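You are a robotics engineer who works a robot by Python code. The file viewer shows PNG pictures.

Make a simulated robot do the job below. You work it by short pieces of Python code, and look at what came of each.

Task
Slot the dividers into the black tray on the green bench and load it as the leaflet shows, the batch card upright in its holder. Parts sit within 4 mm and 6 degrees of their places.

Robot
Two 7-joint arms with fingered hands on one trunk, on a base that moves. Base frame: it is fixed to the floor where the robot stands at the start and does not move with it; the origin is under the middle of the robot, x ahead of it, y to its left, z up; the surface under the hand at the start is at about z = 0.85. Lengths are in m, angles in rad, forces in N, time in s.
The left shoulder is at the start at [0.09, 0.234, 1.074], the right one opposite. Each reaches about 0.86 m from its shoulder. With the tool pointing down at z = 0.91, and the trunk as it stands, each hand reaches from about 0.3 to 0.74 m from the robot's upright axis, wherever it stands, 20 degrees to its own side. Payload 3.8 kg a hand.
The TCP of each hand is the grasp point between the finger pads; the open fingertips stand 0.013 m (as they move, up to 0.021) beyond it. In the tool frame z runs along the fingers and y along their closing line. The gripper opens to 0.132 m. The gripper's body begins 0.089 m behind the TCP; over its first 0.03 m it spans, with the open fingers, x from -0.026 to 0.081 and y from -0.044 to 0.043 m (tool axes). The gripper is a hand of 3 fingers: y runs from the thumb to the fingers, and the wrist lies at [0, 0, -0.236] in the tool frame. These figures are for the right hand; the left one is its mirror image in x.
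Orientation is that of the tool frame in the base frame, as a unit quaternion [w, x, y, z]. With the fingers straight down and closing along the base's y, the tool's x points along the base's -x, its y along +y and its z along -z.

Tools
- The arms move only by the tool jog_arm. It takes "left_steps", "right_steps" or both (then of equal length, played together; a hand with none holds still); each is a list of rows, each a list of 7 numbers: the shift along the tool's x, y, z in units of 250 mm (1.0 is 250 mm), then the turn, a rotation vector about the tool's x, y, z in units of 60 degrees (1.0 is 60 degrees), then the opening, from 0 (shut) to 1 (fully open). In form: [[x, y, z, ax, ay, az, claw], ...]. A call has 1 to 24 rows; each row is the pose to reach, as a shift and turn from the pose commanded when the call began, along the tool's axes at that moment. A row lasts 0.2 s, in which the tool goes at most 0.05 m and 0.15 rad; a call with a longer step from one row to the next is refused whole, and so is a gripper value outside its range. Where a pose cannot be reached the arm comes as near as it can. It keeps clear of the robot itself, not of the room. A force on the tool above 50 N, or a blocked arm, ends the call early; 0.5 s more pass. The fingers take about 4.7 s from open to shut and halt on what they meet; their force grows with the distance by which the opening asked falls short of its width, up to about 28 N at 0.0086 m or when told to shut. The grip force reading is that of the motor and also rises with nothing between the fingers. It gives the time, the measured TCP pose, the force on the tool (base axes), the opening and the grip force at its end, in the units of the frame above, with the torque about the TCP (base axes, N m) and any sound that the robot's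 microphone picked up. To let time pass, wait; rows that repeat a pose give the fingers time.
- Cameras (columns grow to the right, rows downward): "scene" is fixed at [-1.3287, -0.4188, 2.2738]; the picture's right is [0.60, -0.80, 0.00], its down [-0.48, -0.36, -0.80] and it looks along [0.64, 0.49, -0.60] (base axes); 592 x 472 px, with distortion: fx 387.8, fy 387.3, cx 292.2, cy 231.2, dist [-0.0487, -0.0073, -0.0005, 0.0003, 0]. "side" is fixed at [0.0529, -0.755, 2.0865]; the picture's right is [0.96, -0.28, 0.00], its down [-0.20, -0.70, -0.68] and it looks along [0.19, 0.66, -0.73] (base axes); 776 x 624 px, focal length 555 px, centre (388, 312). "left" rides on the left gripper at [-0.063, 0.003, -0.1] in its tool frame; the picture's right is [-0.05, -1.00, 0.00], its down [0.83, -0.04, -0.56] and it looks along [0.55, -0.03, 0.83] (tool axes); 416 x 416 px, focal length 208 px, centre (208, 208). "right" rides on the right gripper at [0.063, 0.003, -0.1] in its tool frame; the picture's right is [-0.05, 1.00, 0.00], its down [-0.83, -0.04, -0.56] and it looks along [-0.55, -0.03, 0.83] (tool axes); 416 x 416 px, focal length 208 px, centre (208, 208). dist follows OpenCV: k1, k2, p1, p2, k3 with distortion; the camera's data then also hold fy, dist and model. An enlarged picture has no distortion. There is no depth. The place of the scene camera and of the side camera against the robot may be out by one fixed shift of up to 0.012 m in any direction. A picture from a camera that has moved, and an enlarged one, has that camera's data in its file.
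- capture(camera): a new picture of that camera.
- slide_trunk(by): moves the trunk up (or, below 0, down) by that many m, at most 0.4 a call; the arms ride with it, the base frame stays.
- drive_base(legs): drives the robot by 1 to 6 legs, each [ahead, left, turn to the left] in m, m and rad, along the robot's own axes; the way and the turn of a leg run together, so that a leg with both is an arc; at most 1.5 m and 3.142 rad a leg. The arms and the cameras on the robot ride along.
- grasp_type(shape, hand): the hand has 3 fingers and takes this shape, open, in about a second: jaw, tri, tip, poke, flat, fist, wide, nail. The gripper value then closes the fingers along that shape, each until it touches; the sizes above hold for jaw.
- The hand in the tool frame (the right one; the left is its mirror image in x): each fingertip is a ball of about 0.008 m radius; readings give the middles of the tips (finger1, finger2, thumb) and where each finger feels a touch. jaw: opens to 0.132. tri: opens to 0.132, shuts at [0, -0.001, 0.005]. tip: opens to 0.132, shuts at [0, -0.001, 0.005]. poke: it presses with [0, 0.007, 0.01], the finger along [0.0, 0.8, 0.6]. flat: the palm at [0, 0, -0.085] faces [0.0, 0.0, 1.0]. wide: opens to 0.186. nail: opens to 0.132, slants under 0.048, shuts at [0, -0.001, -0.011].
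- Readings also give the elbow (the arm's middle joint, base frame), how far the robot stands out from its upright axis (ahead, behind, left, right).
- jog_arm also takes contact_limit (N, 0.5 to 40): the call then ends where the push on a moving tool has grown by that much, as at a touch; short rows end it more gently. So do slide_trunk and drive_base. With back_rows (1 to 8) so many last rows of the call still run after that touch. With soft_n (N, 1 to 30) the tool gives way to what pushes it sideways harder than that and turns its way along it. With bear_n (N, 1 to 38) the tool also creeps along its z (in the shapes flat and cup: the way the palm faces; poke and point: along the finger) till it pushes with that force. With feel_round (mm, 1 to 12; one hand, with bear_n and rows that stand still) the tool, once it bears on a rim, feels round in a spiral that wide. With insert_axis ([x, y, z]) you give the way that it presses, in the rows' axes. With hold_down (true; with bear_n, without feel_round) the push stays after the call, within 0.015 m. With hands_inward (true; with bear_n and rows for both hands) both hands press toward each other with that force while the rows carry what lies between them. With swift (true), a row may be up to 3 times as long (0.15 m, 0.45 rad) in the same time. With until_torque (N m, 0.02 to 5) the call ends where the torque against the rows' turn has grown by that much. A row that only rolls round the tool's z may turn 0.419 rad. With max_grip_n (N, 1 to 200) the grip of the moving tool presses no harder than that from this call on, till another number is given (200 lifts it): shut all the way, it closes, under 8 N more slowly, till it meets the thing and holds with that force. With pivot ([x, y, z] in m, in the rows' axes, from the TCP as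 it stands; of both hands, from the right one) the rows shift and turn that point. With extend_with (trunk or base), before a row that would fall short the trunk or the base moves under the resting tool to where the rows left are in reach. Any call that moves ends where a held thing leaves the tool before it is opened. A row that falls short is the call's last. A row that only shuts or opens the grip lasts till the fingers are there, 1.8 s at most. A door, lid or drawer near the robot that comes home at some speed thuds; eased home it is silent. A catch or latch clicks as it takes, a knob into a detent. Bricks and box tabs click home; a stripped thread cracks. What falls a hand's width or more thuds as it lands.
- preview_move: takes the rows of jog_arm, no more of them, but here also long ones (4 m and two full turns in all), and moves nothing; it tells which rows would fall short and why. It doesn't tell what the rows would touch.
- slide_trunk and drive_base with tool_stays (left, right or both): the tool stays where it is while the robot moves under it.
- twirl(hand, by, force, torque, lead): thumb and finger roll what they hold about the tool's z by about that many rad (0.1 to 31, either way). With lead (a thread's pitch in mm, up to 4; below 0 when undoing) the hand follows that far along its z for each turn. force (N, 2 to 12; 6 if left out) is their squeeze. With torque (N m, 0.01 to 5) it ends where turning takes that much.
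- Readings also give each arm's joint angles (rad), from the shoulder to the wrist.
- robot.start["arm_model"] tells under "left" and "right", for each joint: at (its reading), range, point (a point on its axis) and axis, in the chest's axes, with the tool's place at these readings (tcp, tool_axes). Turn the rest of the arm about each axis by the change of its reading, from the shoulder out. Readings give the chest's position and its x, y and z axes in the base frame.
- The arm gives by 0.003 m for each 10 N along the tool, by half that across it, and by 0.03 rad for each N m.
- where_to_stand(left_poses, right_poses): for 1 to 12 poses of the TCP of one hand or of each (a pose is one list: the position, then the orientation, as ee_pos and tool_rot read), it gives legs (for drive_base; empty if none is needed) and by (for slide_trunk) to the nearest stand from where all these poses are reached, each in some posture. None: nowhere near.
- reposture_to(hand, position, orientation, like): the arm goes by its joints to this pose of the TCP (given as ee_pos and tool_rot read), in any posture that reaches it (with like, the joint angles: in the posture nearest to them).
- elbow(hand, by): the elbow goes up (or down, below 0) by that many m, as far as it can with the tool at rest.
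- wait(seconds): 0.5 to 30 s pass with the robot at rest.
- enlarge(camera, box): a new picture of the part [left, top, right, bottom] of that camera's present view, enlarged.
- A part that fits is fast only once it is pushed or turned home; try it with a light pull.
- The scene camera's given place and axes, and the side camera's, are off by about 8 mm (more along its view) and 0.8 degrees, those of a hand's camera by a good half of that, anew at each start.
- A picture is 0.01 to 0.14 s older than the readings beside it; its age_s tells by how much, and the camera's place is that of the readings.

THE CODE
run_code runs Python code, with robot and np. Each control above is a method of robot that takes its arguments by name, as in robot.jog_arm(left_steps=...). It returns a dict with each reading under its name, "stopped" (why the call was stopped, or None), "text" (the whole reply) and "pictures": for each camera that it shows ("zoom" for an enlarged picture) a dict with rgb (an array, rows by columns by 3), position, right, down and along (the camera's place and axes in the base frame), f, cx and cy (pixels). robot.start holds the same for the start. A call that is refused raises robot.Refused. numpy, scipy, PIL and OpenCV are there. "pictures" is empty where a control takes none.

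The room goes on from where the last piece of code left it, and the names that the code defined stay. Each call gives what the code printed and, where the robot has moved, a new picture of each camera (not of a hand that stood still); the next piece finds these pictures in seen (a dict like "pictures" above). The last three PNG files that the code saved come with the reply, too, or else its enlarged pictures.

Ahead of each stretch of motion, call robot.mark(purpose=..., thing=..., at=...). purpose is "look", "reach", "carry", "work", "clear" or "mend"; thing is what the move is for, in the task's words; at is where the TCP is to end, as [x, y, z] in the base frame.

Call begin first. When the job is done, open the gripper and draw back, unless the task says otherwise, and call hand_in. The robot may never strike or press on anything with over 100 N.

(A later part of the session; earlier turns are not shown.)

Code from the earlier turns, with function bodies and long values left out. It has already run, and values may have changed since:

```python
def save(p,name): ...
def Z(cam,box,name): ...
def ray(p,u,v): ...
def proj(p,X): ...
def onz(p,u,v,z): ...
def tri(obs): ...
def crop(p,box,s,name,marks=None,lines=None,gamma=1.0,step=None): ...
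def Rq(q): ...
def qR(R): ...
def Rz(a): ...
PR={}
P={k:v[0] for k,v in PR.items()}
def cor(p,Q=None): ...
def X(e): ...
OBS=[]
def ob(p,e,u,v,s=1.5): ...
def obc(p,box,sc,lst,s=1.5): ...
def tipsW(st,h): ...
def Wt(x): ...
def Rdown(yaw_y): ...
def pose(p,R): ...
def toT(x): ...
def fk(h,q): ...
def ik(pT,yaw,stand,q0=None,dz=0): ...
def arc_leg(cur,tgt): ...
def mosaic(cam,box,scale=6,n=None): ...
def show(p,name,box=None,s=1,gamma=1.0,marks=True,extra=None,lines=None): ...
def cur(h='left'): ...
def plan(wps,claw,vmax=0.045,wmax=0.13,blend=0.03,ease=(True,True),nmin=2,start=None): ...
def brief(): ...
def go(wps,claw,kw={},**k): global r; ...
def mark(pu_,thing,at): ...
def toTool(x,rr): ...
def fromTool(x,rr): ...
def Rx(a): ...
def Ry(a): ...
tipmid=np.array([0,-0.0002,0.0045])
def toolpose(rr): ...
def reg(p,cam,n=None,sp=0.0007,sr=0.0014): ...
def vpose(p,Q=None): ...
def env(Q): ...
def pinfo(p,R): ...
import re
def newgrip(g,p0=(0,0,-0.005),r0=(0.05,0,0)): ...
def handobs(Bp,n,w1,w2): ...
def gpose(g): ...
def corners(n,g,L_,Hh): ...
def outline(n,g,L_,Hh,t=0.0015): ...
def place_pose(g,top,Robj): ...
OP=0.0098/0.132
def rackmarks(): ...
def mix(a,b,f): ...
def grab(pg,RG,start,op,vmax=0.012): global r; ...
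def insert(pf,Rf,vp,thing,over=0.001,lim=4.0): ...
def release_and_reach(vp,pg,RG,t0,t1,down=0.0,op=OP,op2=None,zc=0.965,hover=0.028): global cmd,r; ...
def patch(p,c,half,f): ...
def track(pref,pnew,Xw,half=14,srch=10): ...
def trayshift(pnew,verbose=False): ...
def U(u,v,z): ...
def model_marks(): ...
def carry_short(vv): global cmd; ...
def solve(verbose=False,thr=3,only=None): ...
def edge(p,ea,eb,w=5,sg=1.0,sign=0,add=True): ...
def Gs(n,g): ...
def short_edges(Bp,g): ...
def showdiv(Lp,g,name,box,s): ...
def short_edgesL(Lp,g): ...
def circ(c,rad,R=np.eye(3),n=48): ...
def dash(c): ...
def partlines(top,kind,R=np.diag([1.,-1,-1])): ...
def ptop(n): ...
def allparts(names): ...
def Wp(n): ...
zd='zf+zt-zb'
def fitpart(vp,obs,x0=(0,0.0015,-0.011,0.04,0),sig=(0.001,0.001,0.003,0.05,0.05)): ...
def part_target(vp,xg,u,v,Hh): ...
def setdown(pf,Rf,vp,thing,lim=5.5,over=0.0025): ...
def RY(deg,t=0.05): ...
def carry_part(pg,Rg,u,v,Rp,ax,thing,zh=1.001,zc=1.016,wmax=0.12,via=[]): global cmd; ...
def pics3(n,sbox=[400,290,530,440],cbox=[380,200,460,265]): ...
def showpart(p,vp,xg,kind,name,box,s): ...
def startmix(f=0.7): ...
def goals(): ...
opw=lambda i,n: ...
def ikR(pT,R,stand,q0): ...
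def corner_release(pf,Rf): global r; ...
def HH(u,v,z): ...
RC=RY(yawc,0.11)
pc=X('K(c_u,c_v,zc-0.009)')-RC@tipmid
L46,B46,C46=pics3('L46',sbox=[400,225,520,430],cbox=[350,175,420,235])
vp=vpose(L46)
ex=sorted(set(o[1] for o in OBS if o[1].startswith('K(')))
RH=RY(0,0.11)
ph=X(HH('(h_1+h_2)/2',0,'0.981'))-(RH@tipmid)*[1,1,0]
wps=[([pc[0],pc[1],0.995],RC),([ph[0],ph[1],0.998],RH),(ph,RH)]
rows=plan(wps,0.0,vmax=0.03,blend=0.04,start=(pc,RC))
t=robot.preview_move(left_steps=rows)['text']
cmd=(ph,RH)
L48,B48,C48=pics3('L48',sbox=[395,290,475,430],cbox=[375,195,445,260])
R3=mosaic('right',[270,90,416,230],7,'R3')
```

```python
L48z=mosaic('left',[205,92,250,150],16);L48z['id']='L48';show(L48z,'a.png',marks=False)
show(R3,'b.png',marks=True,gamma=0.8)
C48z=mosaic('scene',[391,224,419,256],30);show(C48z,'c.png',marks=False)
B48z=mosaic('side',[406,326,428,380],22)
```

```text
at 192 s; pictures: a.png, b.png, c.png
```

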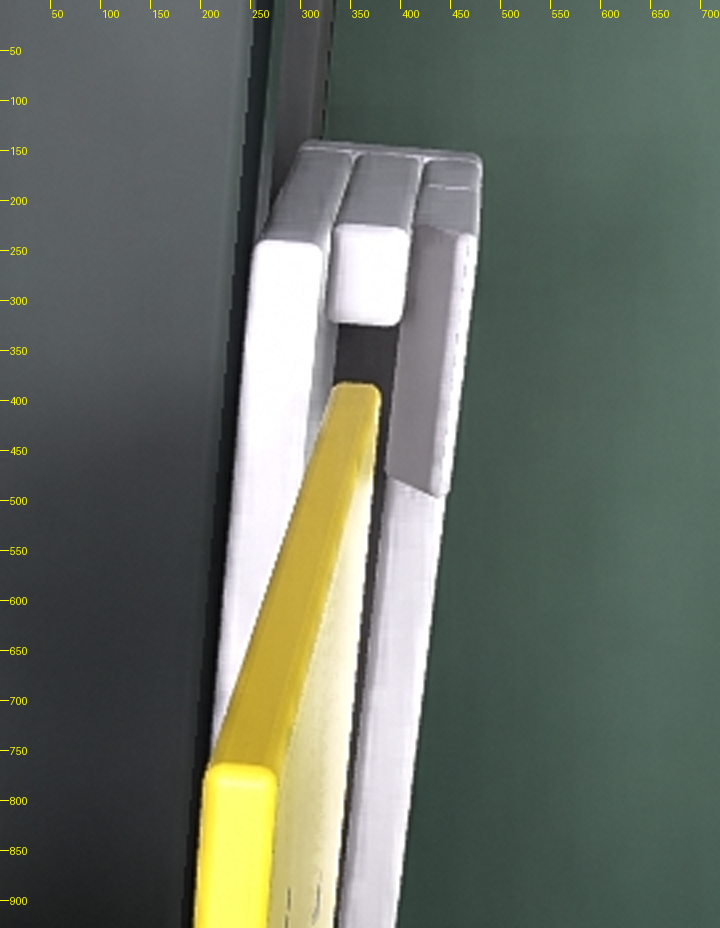

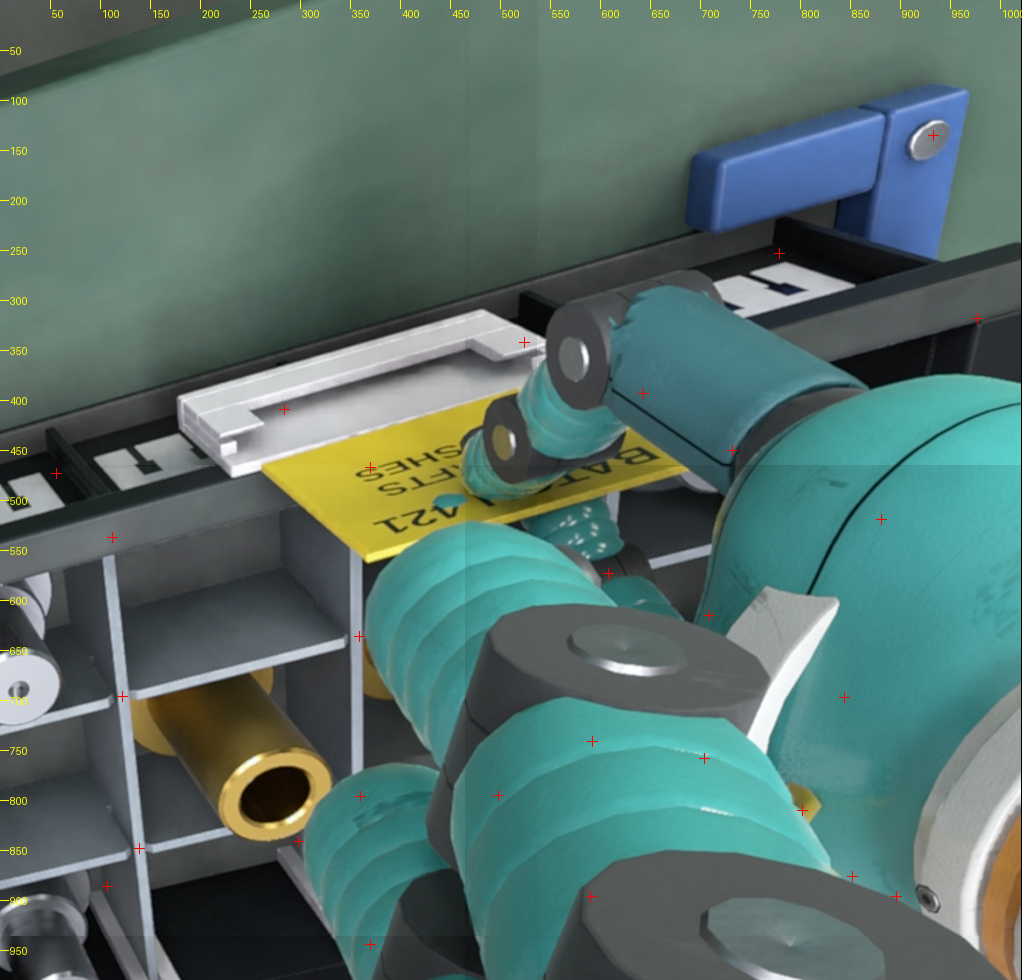

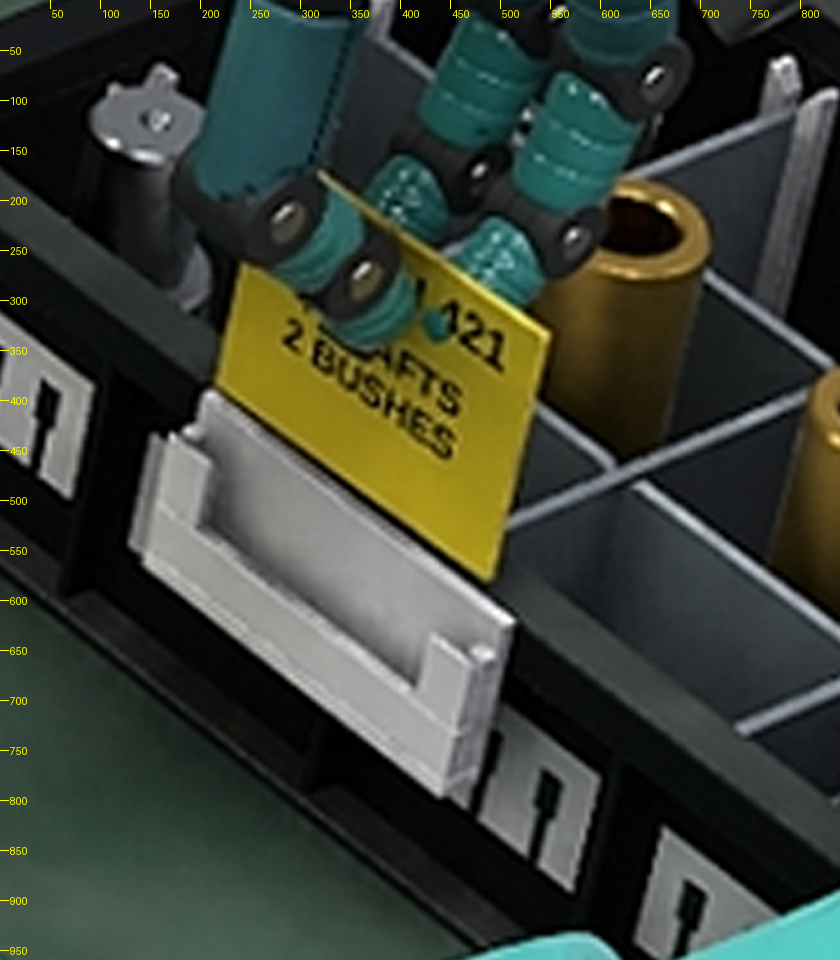

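```python
show(B48z,'a.png',marks=False)
show(L48,'b.png',box=(620,820,760,1000),s=5,marks=False)
```

```text
at 192 s; pictures: a.png, b.png
```

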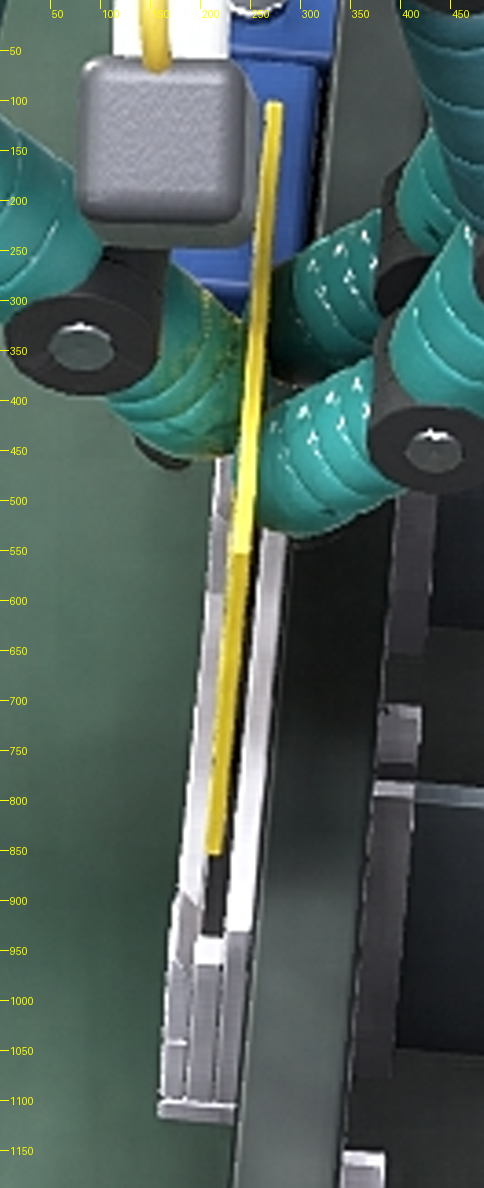

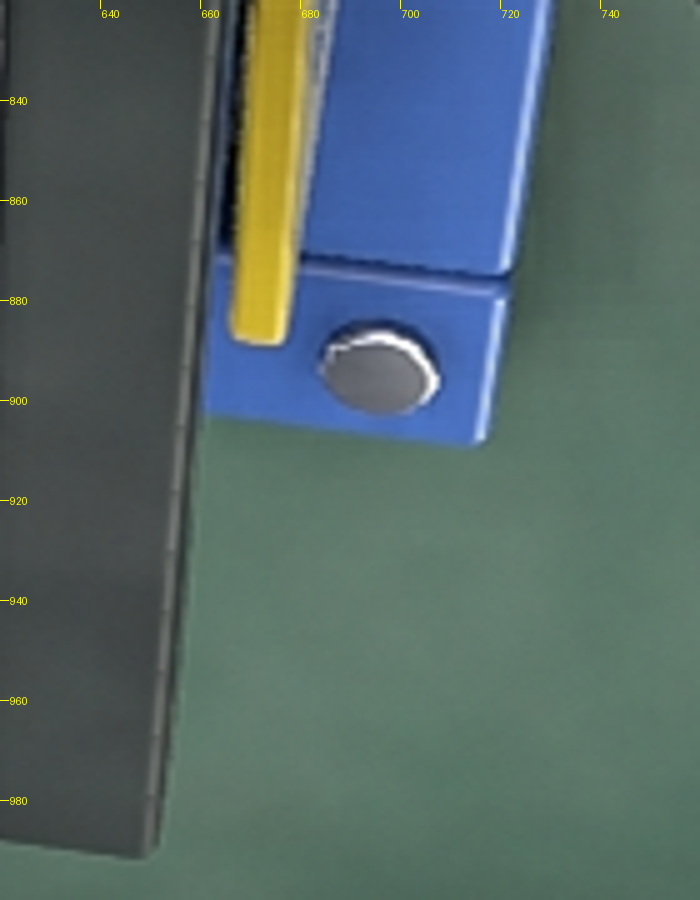

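```python
newgrip('gc',(0,0.0005,-0.0065),(0.11,0,0))
for k,v in dict(cd_L=(0.035,0.0003),cd_H=(0.0555,0.001),cd_t=(0.001,0.0003)).items(): PR[k]=v;P[k]=v[0]
def GC(n,x,y,z,g='gc'): return f'G("{n}","{g}",{x}*cd_L,{y}*cd_t,{z}*cd_H)'
obc(L48,(0,0),1,[('T(-su,sv,zs)',696,894),(U('-Bw','A','zr'),651.5,992),(U('-pu',0,zd),418,510),(U('pu',0,zd),202,490),(U('-pu','-pv',zd),377,185),(U('pu','-pv',zd),110,168),(U('Bw','A','zr'),95,917),(GC('L48',1,0,0),671.5,889)])
obc(L48z,(0,0),1,[(HH('h_0','-h_L','h_z'),256,238),(HH('h_1','-h_L','h_z'),324,242),(HH('h_1','-h_L','h_r'),335,223),(HH('h_2','-h_L','h_r'),409,227),(HH('h_1','-h_i','h_r'),328,322),(HH('h_2','-h_i','h_r'),402,327),(HH('h_3','-h_L','h_r'),478,233),(HH('h_3','-h_L','h_b'),485,152),(HH('h_0','-h_L','h_b'),303,139),
 (GC('L48',-1,1,1),333,380),(GC('L48',-1,-1,1),383,384),(GC('L48',-1,1,0),206,762),(GC('L48',-1,-1,0),279,767)],s=3)
obc(R3,(0,0),1,[('T(-su,sv,zs)',929,140),(HH('h_3','-h_L','h_b'),177,397),(HH('h_3','h_L','h_b'),484,309),(HH('h_0','-h_L','h_z'),232,478),(HH('h_2','-h_i','h_r'),236,441),(U('-pu','-pv',zd),122,696),(U('pu','-pv',zd),138,850),
 (GC('L48',-1,-1,1),262,464),(GC('L48',-1,-1,0),367,554),(GC('L48',-1,1,0),368,564)],s=1.5)
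obc(C48z,(0,0),1,[(HH('h_0','h_L','h_z'),210,387),(HH('h_0','-h_L','h_z'),516,620),(GC('L48',-1,-1,1),487,583),(GC('L48',1,-1,1),214,384),(GC('L48',-1,1,0),552,332)],s=5)
obc(B48z,(0,0),1,[(GC('L48',1,0,0),274,101),(GC('L48',-1,0,0),241,552),(GC('L48',-1,0,1),214,854),(HH('h_2','-h_i','h_r'),196,936),(HH('h_1','-h_L','h_z'),227,931)],s=3)
solve(only=['L48','gc','R3','cd','h'],verbose=True)
vp=vpose(L48);print('vis',pinfo(*vp));print('cmd',pinfo(*cmd))
h0=toT(X(HH('(h_1+h_2)/2',0,'h_f')));print('slot',h0)
for x in (-1,1):
    for z in (0,1): print(x,z,np.round((toT(X(GC('L48',x,0,z)))-h0)*1000,1))
pf,Rf=place_pose('gc',X(HH('(h_1+h_2)/2',0,'h_f+cd_H')),RY(0,0));print('final',pinfo(pf,Rf))
```

```text
rms 0.72
h_0=0.1002(0.1); h_1=0.1033(0.1); h_2=0.1067(0.1); h_3=0.1097(0.1); h_z=0.9227(0.2); h_r=0.9156(0.2); h_L=0.0401(0.1); h_i=0.0361(0.1); h_b=0.8841(0.3); h_f=0.8880(0.3); h_v=0.0002(0.1); L48_p0=-0.0009(0.2); L48_r0=-0.0014(1.1); L48_p1=-0.0006(0.2); L48_r1=0.0011(1.1); L48_p2=0.0003(0.2); L48_r2=-0.0001(0.9); R3_p0=-0.0007(0.5); R3_r0=0.0013(1.1); R3_p1=-0.0002(0.4); R3_r1=0.0000(1.1); R3_p2=0.0003(0.5); R3_r2=0.0006(1.1); gc_p0=0.0002(0.3); gc_r0=0.1298(1.9); gc_p1=0.0006(0.1); gc_r1=-0.0109(2.6); gc_p2=-0.0069(0.5); gc_r2=-0.0173(3.2); cd_L=0.0350(0.2); cd_H=0.0557(0.5); cd_t=0.0010(0.0)
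vis T [-0.1039 -0.0015  0.9806] yaw 359.99 z [ 0.1143 -0.0043 -0.9934]
cmd T [-0.1043 -0.0009  0.981 ] yaw 360.00 z [ 0.1098  0.     -0.994 ]
slot [-0.104  -0.0009  0.888 ]
-1 0 [  0.4 -35.4 100.1]
-1 1 [ -0.4 -36.3  44.3]
1 0 [-0.7 34.5 98.9]
1 1 [-1.5 33.6 43.2]
final T [-0.1037 -0.001   0.9368] yaw 358.96 z [ 0.1295  0.0098 -0.9915]
at 192 s; pictures: none, as the robot has not moved
```

```python
ud=Rz(P['th'])@np.array([1.,0,0]);vd=Rz(P['th'])@np.array([0,1.,0])
pm=pf+[0,0,0.031]-0.0006*ud
mark('carry','batch card',pf)
go([(pm+[0,0,0.006],Rf),(pm,Rf)],0.0,kw=dict(contact_limit=3),vmax=0.004,wmax=0.015,blend=0.002,start=startmix(0.6))
cmd=(pm,Rf);print('cmd',pinfo(*cmd))
L49=mosaic('left',[20,0,260,300],3.5,'L49');
L49z=mosaic('left',[205,92,250,150],16);L49z['id']='L49';show(L49z,'a.png',marks=False)
R4=mosaic('right',[288,124,372,178],14,'R4');show(R4,'b.png',marks=False)
C49z=mosaic('scene',[391,224,419,256],30);show(C49z,'c.png',marks=False)
B49z=mosaic('side',[406,326,428,380],22)
```

```text
6 rows
t 193.6 stop None | T [-0.1044 -0.0017  0.9672] yaw 358.92 z [ 0.1258  0.0179 -0.9919] | F [0.5507 0.766  0.2   ] M [-0.01, -0.04, -0.02] open 0.0 grip 28.2
  tips [[-0.0124, 0.0044, 0.0038], [0.0117, 0.0056, 0.0049], [-0.0002, -0.0068, 0.0032]] q [2.058, 1.136, -0.967, 2.354, -1.251, 1.789, -1.18] chest [0.0592, 0.18, 1.0673]
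  > left joints allow a turn about the tool's z of: [1.745, -4.363]
cmd T [-0.1043 -0.001   0.9678] yaw 358.96 z [ 0.1295  0.0098 -0.9915]
at 194 s; pictures: scene, left, side, a.png, b.png, c.png
```

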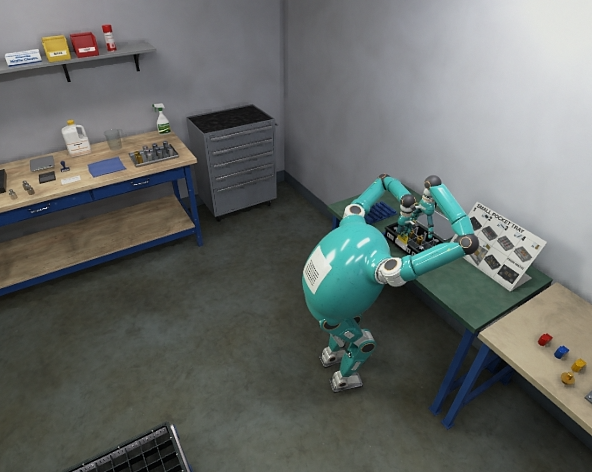

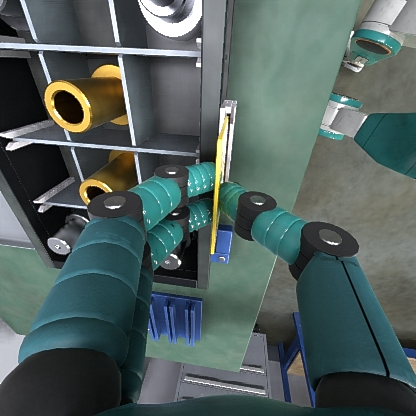

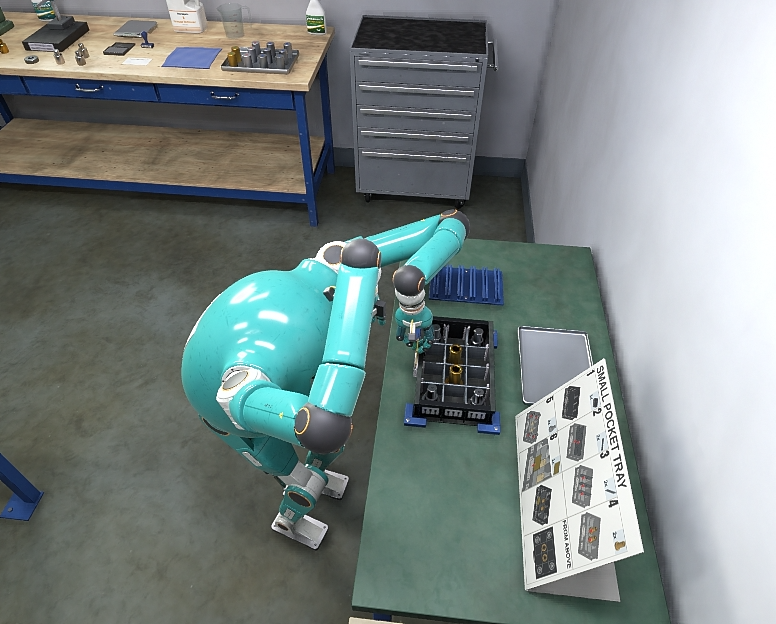

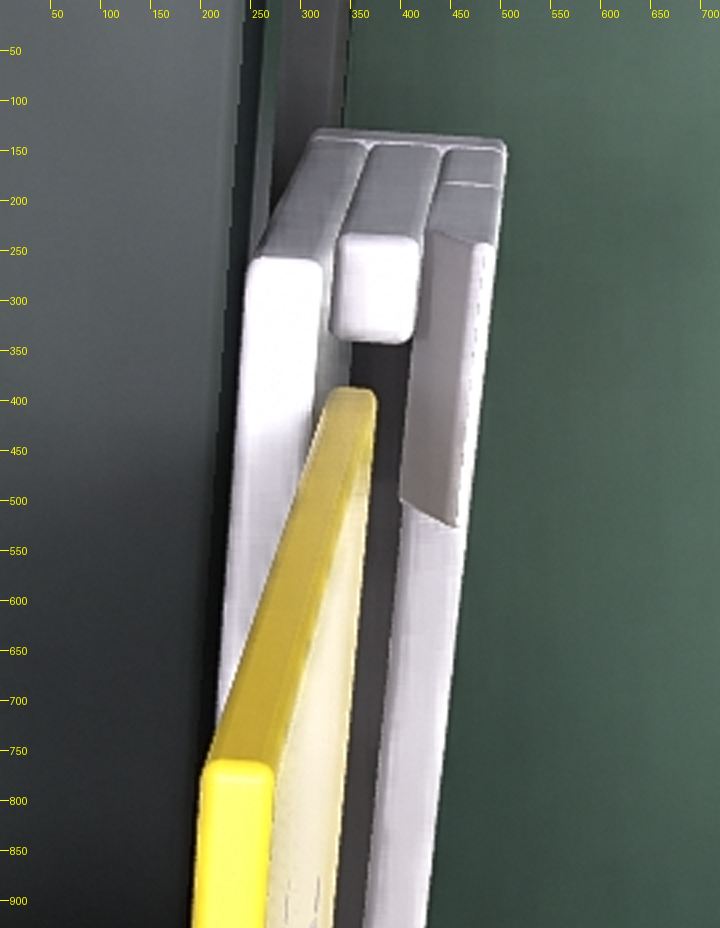

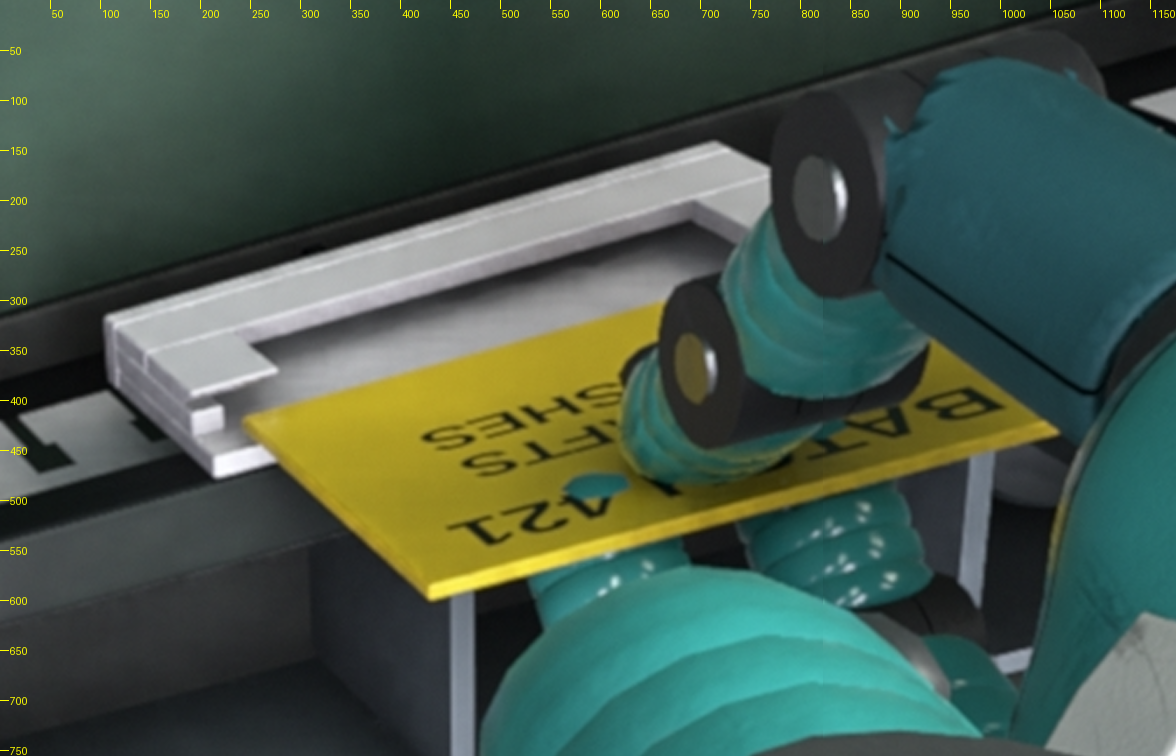

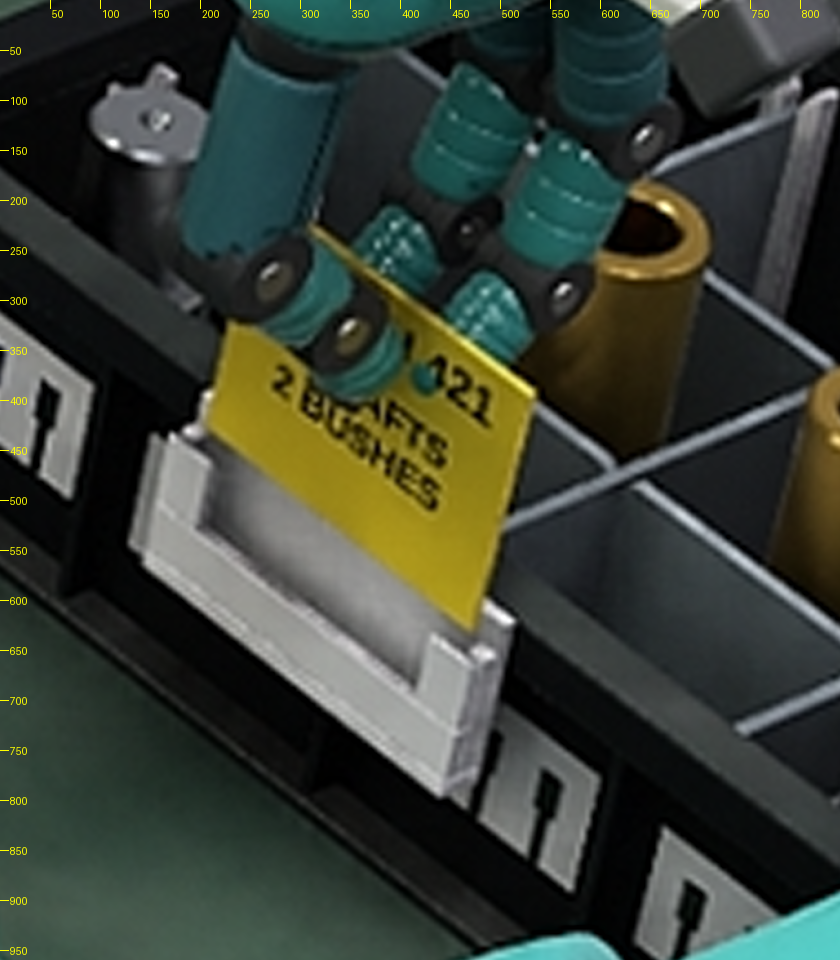

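```python
gp_,gR_=gpose('gc');newgrip('gd',gp_,[P[f'gc_r{i}'] for i in range(3)])
for i in range(3): PR[f'gd_p{i}']=(gp_[i],0.0003);PR[f'gd_r{i}']=(P[f'gc_r{i}'],0.006)
G2=lambda x,y,z: GC('L49',x,y,z,'gd')
obc(L49z,(0,0),1,[(HH('h_0','-h_L','h_z'),246,255),(HH('h_1','-h_L','h_z'),324,259),(HH('h_1','-h_L','h_r'),340,233),(HH('h_2','-h_L','h_r'),422,236),(HH('h_1','-h_i','h_r'),333,340),(HH('h_2','-h_i','h_r'),413,344),(HH('h_3','-h_L','h_r'),497,243),(HH('h_3','-h_L','h_b'),508,138),(HH('h_0','-h_L','h_b'),314,127),
 (G2(-1,1,1),328,385),(G2(-1,-1,1),378,388),(G2(-1,1,0),203,758),(G2(-1,-1,0),276,763)],s=3)
obc(R4,(0,0),1,[(HH('h_3','-h_L','h_b'),104,315),(HH('h_3','h_L','h_b'),717,141),(HH('h_0','-h_L','h_z'),214,479),(HH('h_2','-h_i','h_r'),223,404),(HH('h_1','-h_i','h_r'),224,429),(HH('h_3','-h_L','h_r'),190,392),
 (G2(-1,-1,1),243,416),(G2(-1,-1,0),428,585),(G2(-1,1,0),429,602),(G2(1,1,0),1059,433)],s=3)
obc(C49z,(0,0),1,[(G2(-1,-1,1),473,630),(G2(1,-1,1),205,427),(G2(-1,1,0),538,393)],s=5)
edge(L49,U('-bi',-0.1,'zr'),U('-bi',0.0,'zr'),w=6)
solve(only=['L49','gd','R4'],verbose=True)
vp=vpose(L49);print('vis',pinfo(*vp));print('cmd',pinfo(*cmd))
for x in (-1,1):
    for z in (0,1): print(x,z,np.round((toT(X(G2(x,0,z)))-h0)*1000,1))
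pf,Rf=place_pose('gd',X(HH('(h_1+h_2)/2',0,'h_f+cd_H')),RY(0,0));print('final',pinfo(pf,Rf))
show(L49,'a.png',gamma=0.7,extra=[X(G2(1,0,0))]);show(B49z,'b.png',marks=False,extra=[X(G2(x,0,z)) for x in (-1,1) for z in (0,1)])
```

```text
edge T(-bi+(0.00098)-(-0.1)*(-0.00011),-0.1+(-0.00107)+(-bi)*(-0.00011),zr) [1.5 0.9] inl 0.85
rms 1.71
  big 22 R4 G("L49","gd",1*cd_L,1*cd_t,0*cd_H) [36.1892 -2.5219]
L49_p0=-0.0006(0.2); L49_r0=-0.0005(1.2); L49_p1=-0.0009(0.2); L49_r1=0.0005(1.3); L49_p2=-0.0001(0.4); L49_r2=-0.0004(1.2); R4_p0=-0.0007(0.6); R4_r0=0.0004(1.1); R4_p1=0.0002(0.5); R4_r1=0.0001(1.1); R4_p2=0.0005(0.7); R4_r2=0.0006(1.3); gd_p0=0.0001(0.1); gd_r0=0.1283(1.7); gd_p1=0.0008(0.1); gd_r1=-0.0070(1.7); gd_p2=-0.0068(0.3); gd_r2=-0.0130(4.1)
vis T [-0.1032 -0.0014  0.9676] yaw 358.94 z [ 0.1257  0.0165 -0.9919]
cmd T [-0.1043 -0.001   0.9678] yaw 358.96 z [ 0.1295  0.0098 -0.9915]
-1 0 [  0.6 -35.4  86.1]
-1 1 [  0.5 -34.8  30.4]
1 0 [ 0.9 34.5 86.8]
1 1 [ 0.7 35.1 31.1]
final T [-0.1039 -0.001   0.9368] yaw 359.22 z [ 0.128   0.0061 -0.9918]
at 194 s; pictures: a.png, b.png
```

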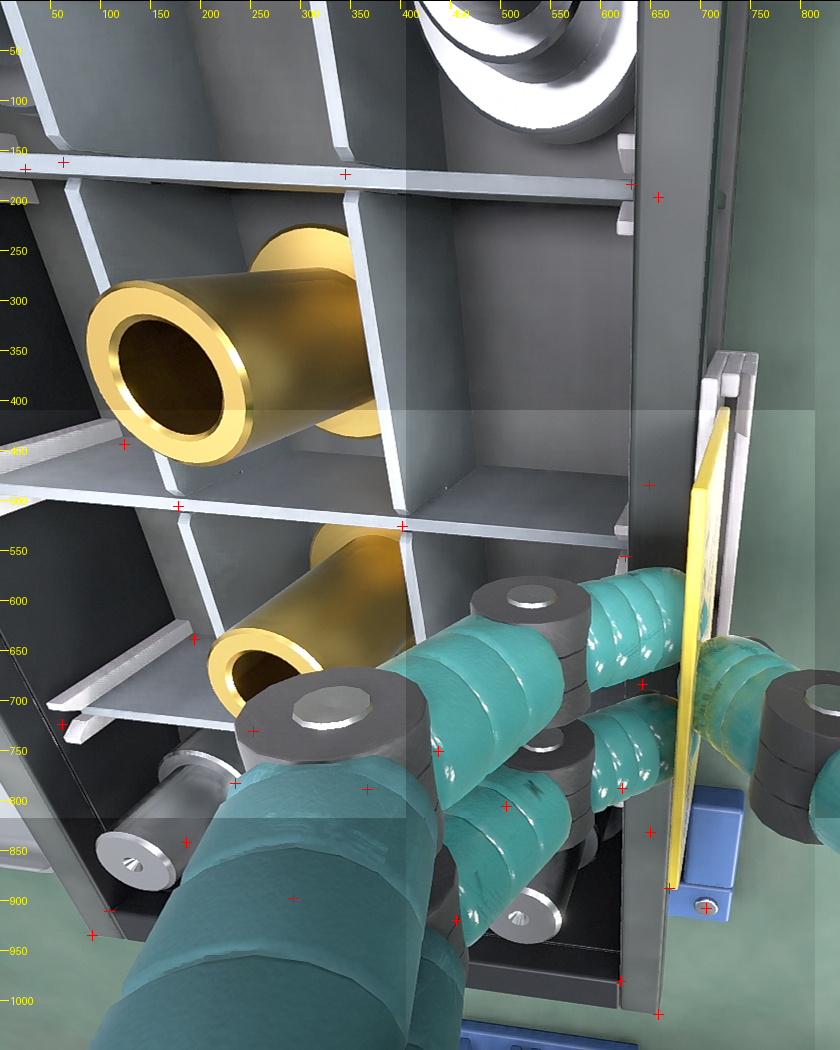

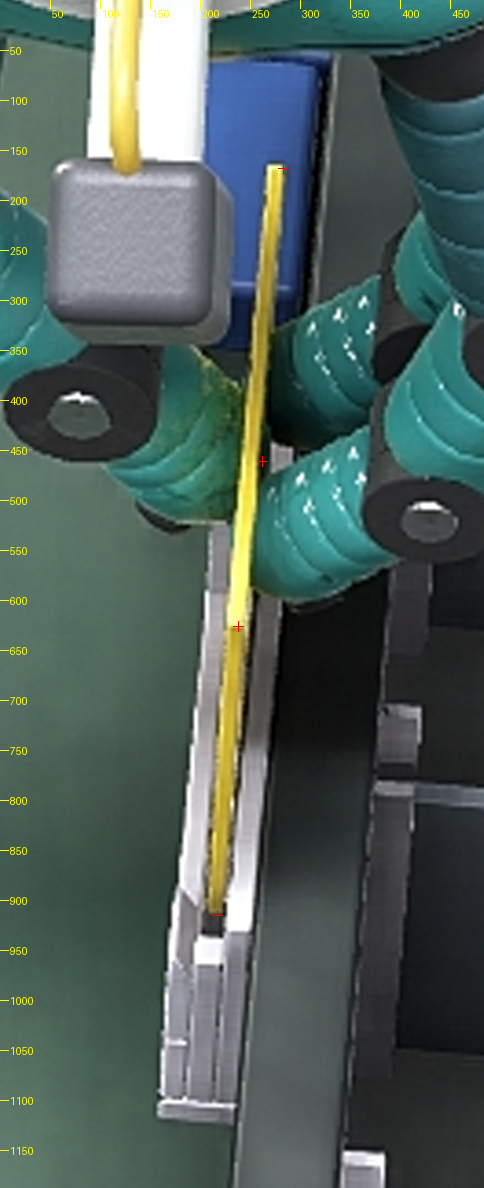

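```python
OBS[:]=[o for o in OBS if not(o[0] is R4 and o[3]==1059)]
obc(L49,(0,0),1,[(G2(1,0,0),671.5,889),('T(-su,sv,zs)',706,907),(U('-pu',0,zd),403,523),(U('-pu','-pv',zd),346,173)])
obc(B49z,(0,0),1,[(G2(1,0,0),275,165),(G2(-1,0,0),238,626),(G2(-1,0,1),216,912)],s=3)
solve(only=['L49','gd','R4'])
vp=vpose(L49)
cs_={(x,z):(toT(X(G2(x,0,z)))-h0)*1000 for x in (-1,1) for z in (0,1)};print({k:np.round(v,1) for k,v in cs_.items()})
assert abs(cs_[(-1,1)][1]+cs_[(1,1)][1])/2<0.6
pf,Rf=place_pose('gd',X(HH('(h_1+h_2)/2',0,'h_f+cd_H')),RY(0,0));print('final',pinfo(pf,Rf));print('vis',pinfo(*vp))
mark('carry','batch card',pf)
go([(pf-[0,0,0.0008],Rf)],0.0,kw=dict(contact_limit=3.0),vmax=0.004,wmax=0.015,start=vp)
L50z=mosaic('left',[195,82,260,160],12,'L50');show(L50z,'a.png',marks=False)
R5=mosaic('right',[288,124,372,178],14,'R5');show(R5,'b.png',marks=False)
seat=[X(HH('(h_1+h_2)/2',f'{x}*cd_L','h_f+cd_H')) for x in (-1,1)]
C50z=mosaic('scene',[391,224,419,256],30);show(C50z,'c.png',marks=False,extra=seat)
```

```text
rms 0.48
{(-1, 0): array([  0.5, -35.5,  86.5]), (-1, 1): array([  0.4, -34.9,  30.8]), (1, 0): array([ 0.2, 34.4, 87.3]), (1, 1): array([ 0.1, 35.1, 31.6])}
final T [-0.1037 -0.001   0.9368] yaw 358.85 z [ 0.1282  0.0049 -0.9917]
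vis T [-0.1034 -0.0014  0.968 ] yaw 359.02 z [ 0.1264  0.0172 -0.9918]
10 rows
t 196.2 stop stopped in row 10 (left hand): the force on the tool changed by as much as was asked; the commanded pose now lies on the row's line, as far along as the tool got | T [-0.1042 -0.      0.9372] yaw 359.03 z [ 0.1285  0.0041 -0.9917] | F [-0.32    0.5173  0.9   ] M [-0.01, 0.01, 0.01] open 0.0 grip 28.1
  tips [[-0.0124, 0.0044, 0.0038], [0.0117, 0.0056, 0.0049], [-0.0005, -0.0076, 0.0027]] q [1.986, 1.138, -0.991, 2.407, -1.339, 1.747, -1.166] chest [0.0592, 0.18, 1.0673]
  > left joints allow a turn about the tool's z of: [1.745, -4.189]
  > stopped in row 10 (left hand): the force on the tool changed by as much as was asked; the commanded pose now lies on the row's line, as far along as the tool got
at 196 s; pictures: scene, left, side, a.png, b.png, c.png
```

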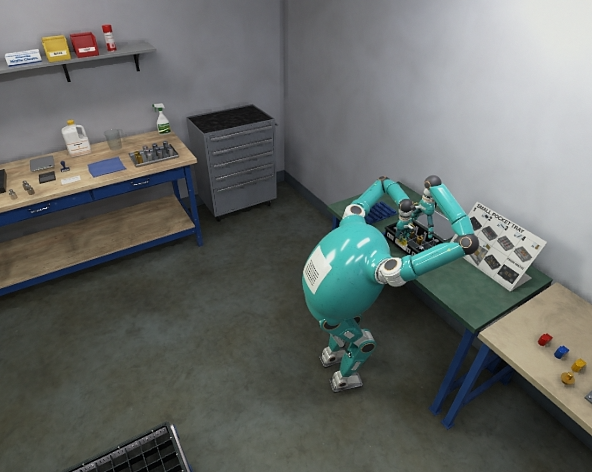

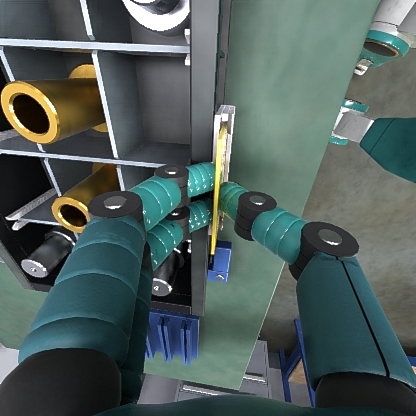

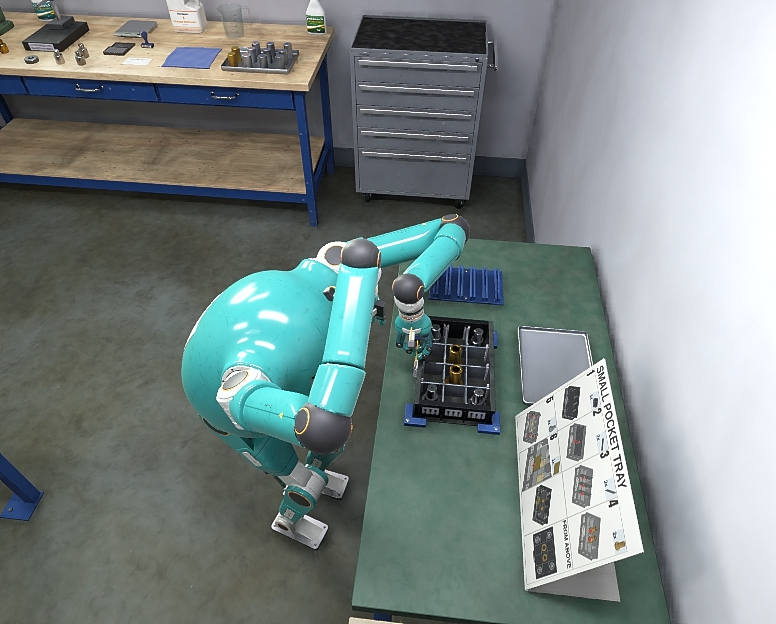

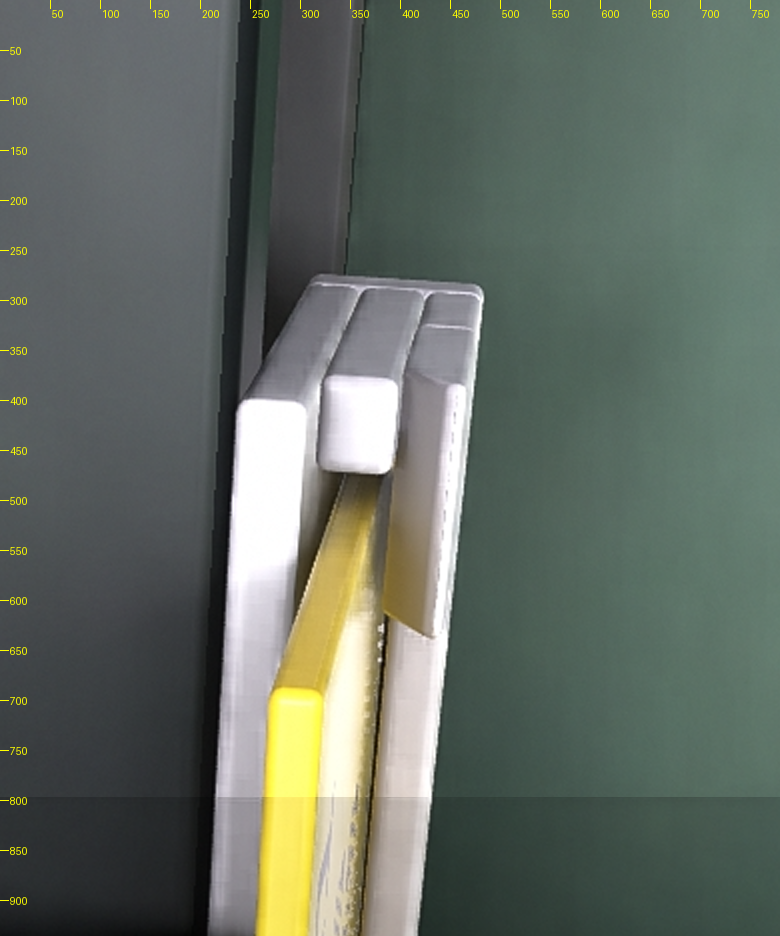

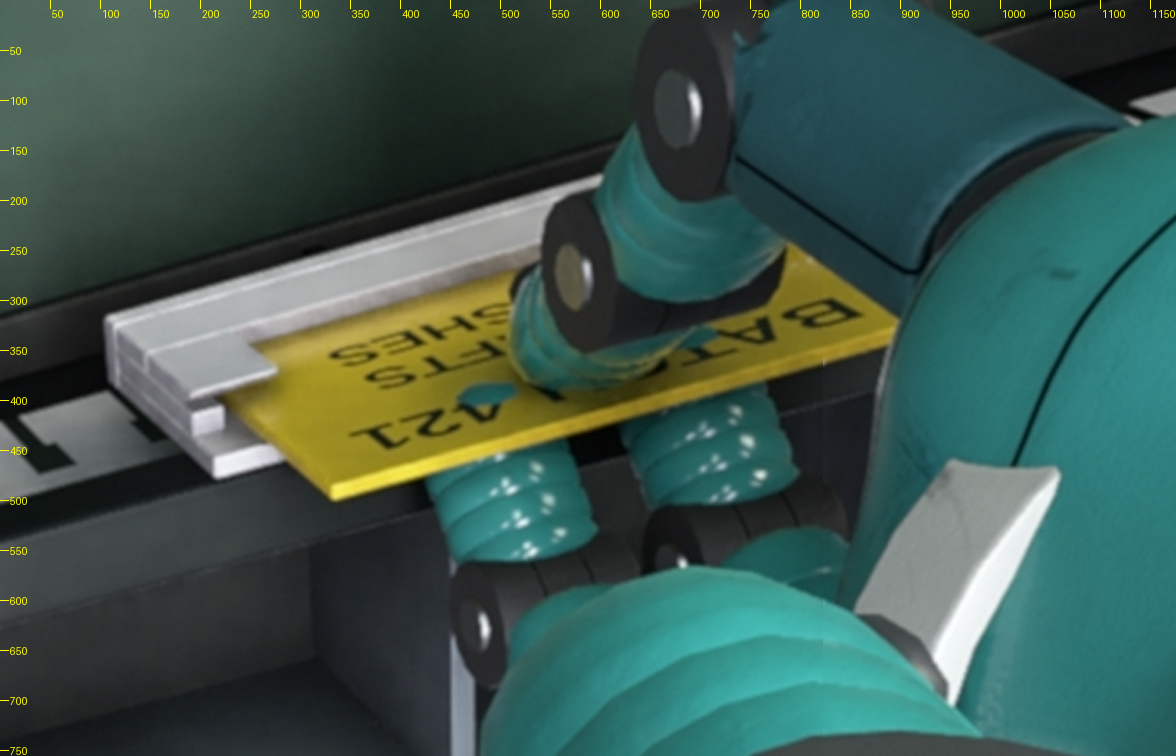

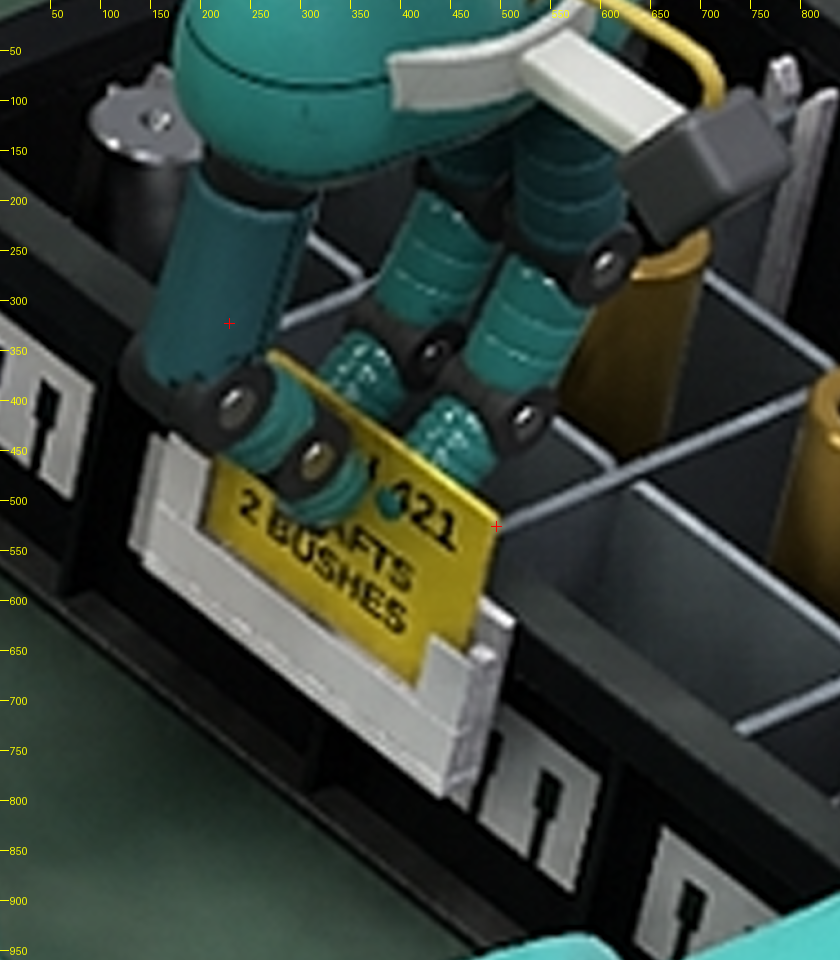

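```python
pe=X('T(-0.11,0.17,1.08)');Re=RY(-10,0.05)
wps=[([pf[0],pf[1],1.01],Rf),(pe,Re)]
cl=lambda i,n:0.012/0.132 if i<2 else 1.0
rows=plan(wps,cl,vmax=0.028,blend=0.04,start=(pf,Rf));t=robot.preview_move(left_steps=rows)['text'];print(t)
assert t.startswith('every row')
mark('clear','batch card',pe)
r=robot.jog_arm(left_steps=[[0,0,0,0,0,0,0.012/0.132]]);brief()
assert r['left_opening']>0.009 and np.linalg.norm(r['left_contact_force'])<4
go(wps,cl,vmax=0.028,blend=0.04,start=(pf,Rf))
B51=mosaic('side',[395,300,515,440],8);show(B51,'a.png',gamma=0.7,marks=False,lines=goals(),extra=seat)
R6=mosaic('right',[220,90,416,260],5.5,'R6');show(R6,'b.png',gamma=0.7,marks=False,lines=goals(),extra=seat)
C51=mosaic('scene',[378,208,452,262],14);show(C51,'c.png',gamma=0.7,marks=False,lines=goals(),extra=seat)
```

```text
every row is in reach
left fingertips at the last pose, as now bent (base frame): [[0.442, 0.247, 1.077], [0.455, 0.267, 1.075], [0.438, 0.264, 1.077]]
t 197.4 stop None | T [-0.1041 -0.0001  0.937 ] yaw 359.03 z [ 0.1285  0.0041 -0.9917] | F [-0.0713 -0.3534 -0.5   ] M [0.0, 0.01, 0.01] open 0.0135 grip 0.1
  tips [[-0.0125, 0.0147, 0.0052], [0.0117, 0.0137, 0.0051], [0.0005, -0.0147, 0.0045]] q [1.986, 1.14, -0.991, 2.407, -1.339, 1.747, -1.166] chest [0.0592, 0.18, 1.0673]
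  > left joints allow a turn about the tool's z of: [1.745, -4.189]
11 rows
t 200.1 stop None | T [-0.1116  0.1755  1.0804] yaw 350.08 z [ 0.0493 -0.0089 -0.9987] | F [-0.7615  0.0122 -0.4   ] M [0.02, 0.01, -0.01] open 0.132 grip 0.0
  tips [[-0.0114, 0.0738, 0.0048], [0.0127, 0.0749, 0.0053], [-0.0002, -0.0768, 0.0038]] q [2.058, 1.824, -0.705, 2.246, -0.831, 1.963, -1.93] chest [0.0593, 0.1799, 1.0668]
  > left joints allow a turn about the tool's z of: [1.047, -4.887]
at 200 s; pictures: scene, left, side, a.png, b.png, c.png
```

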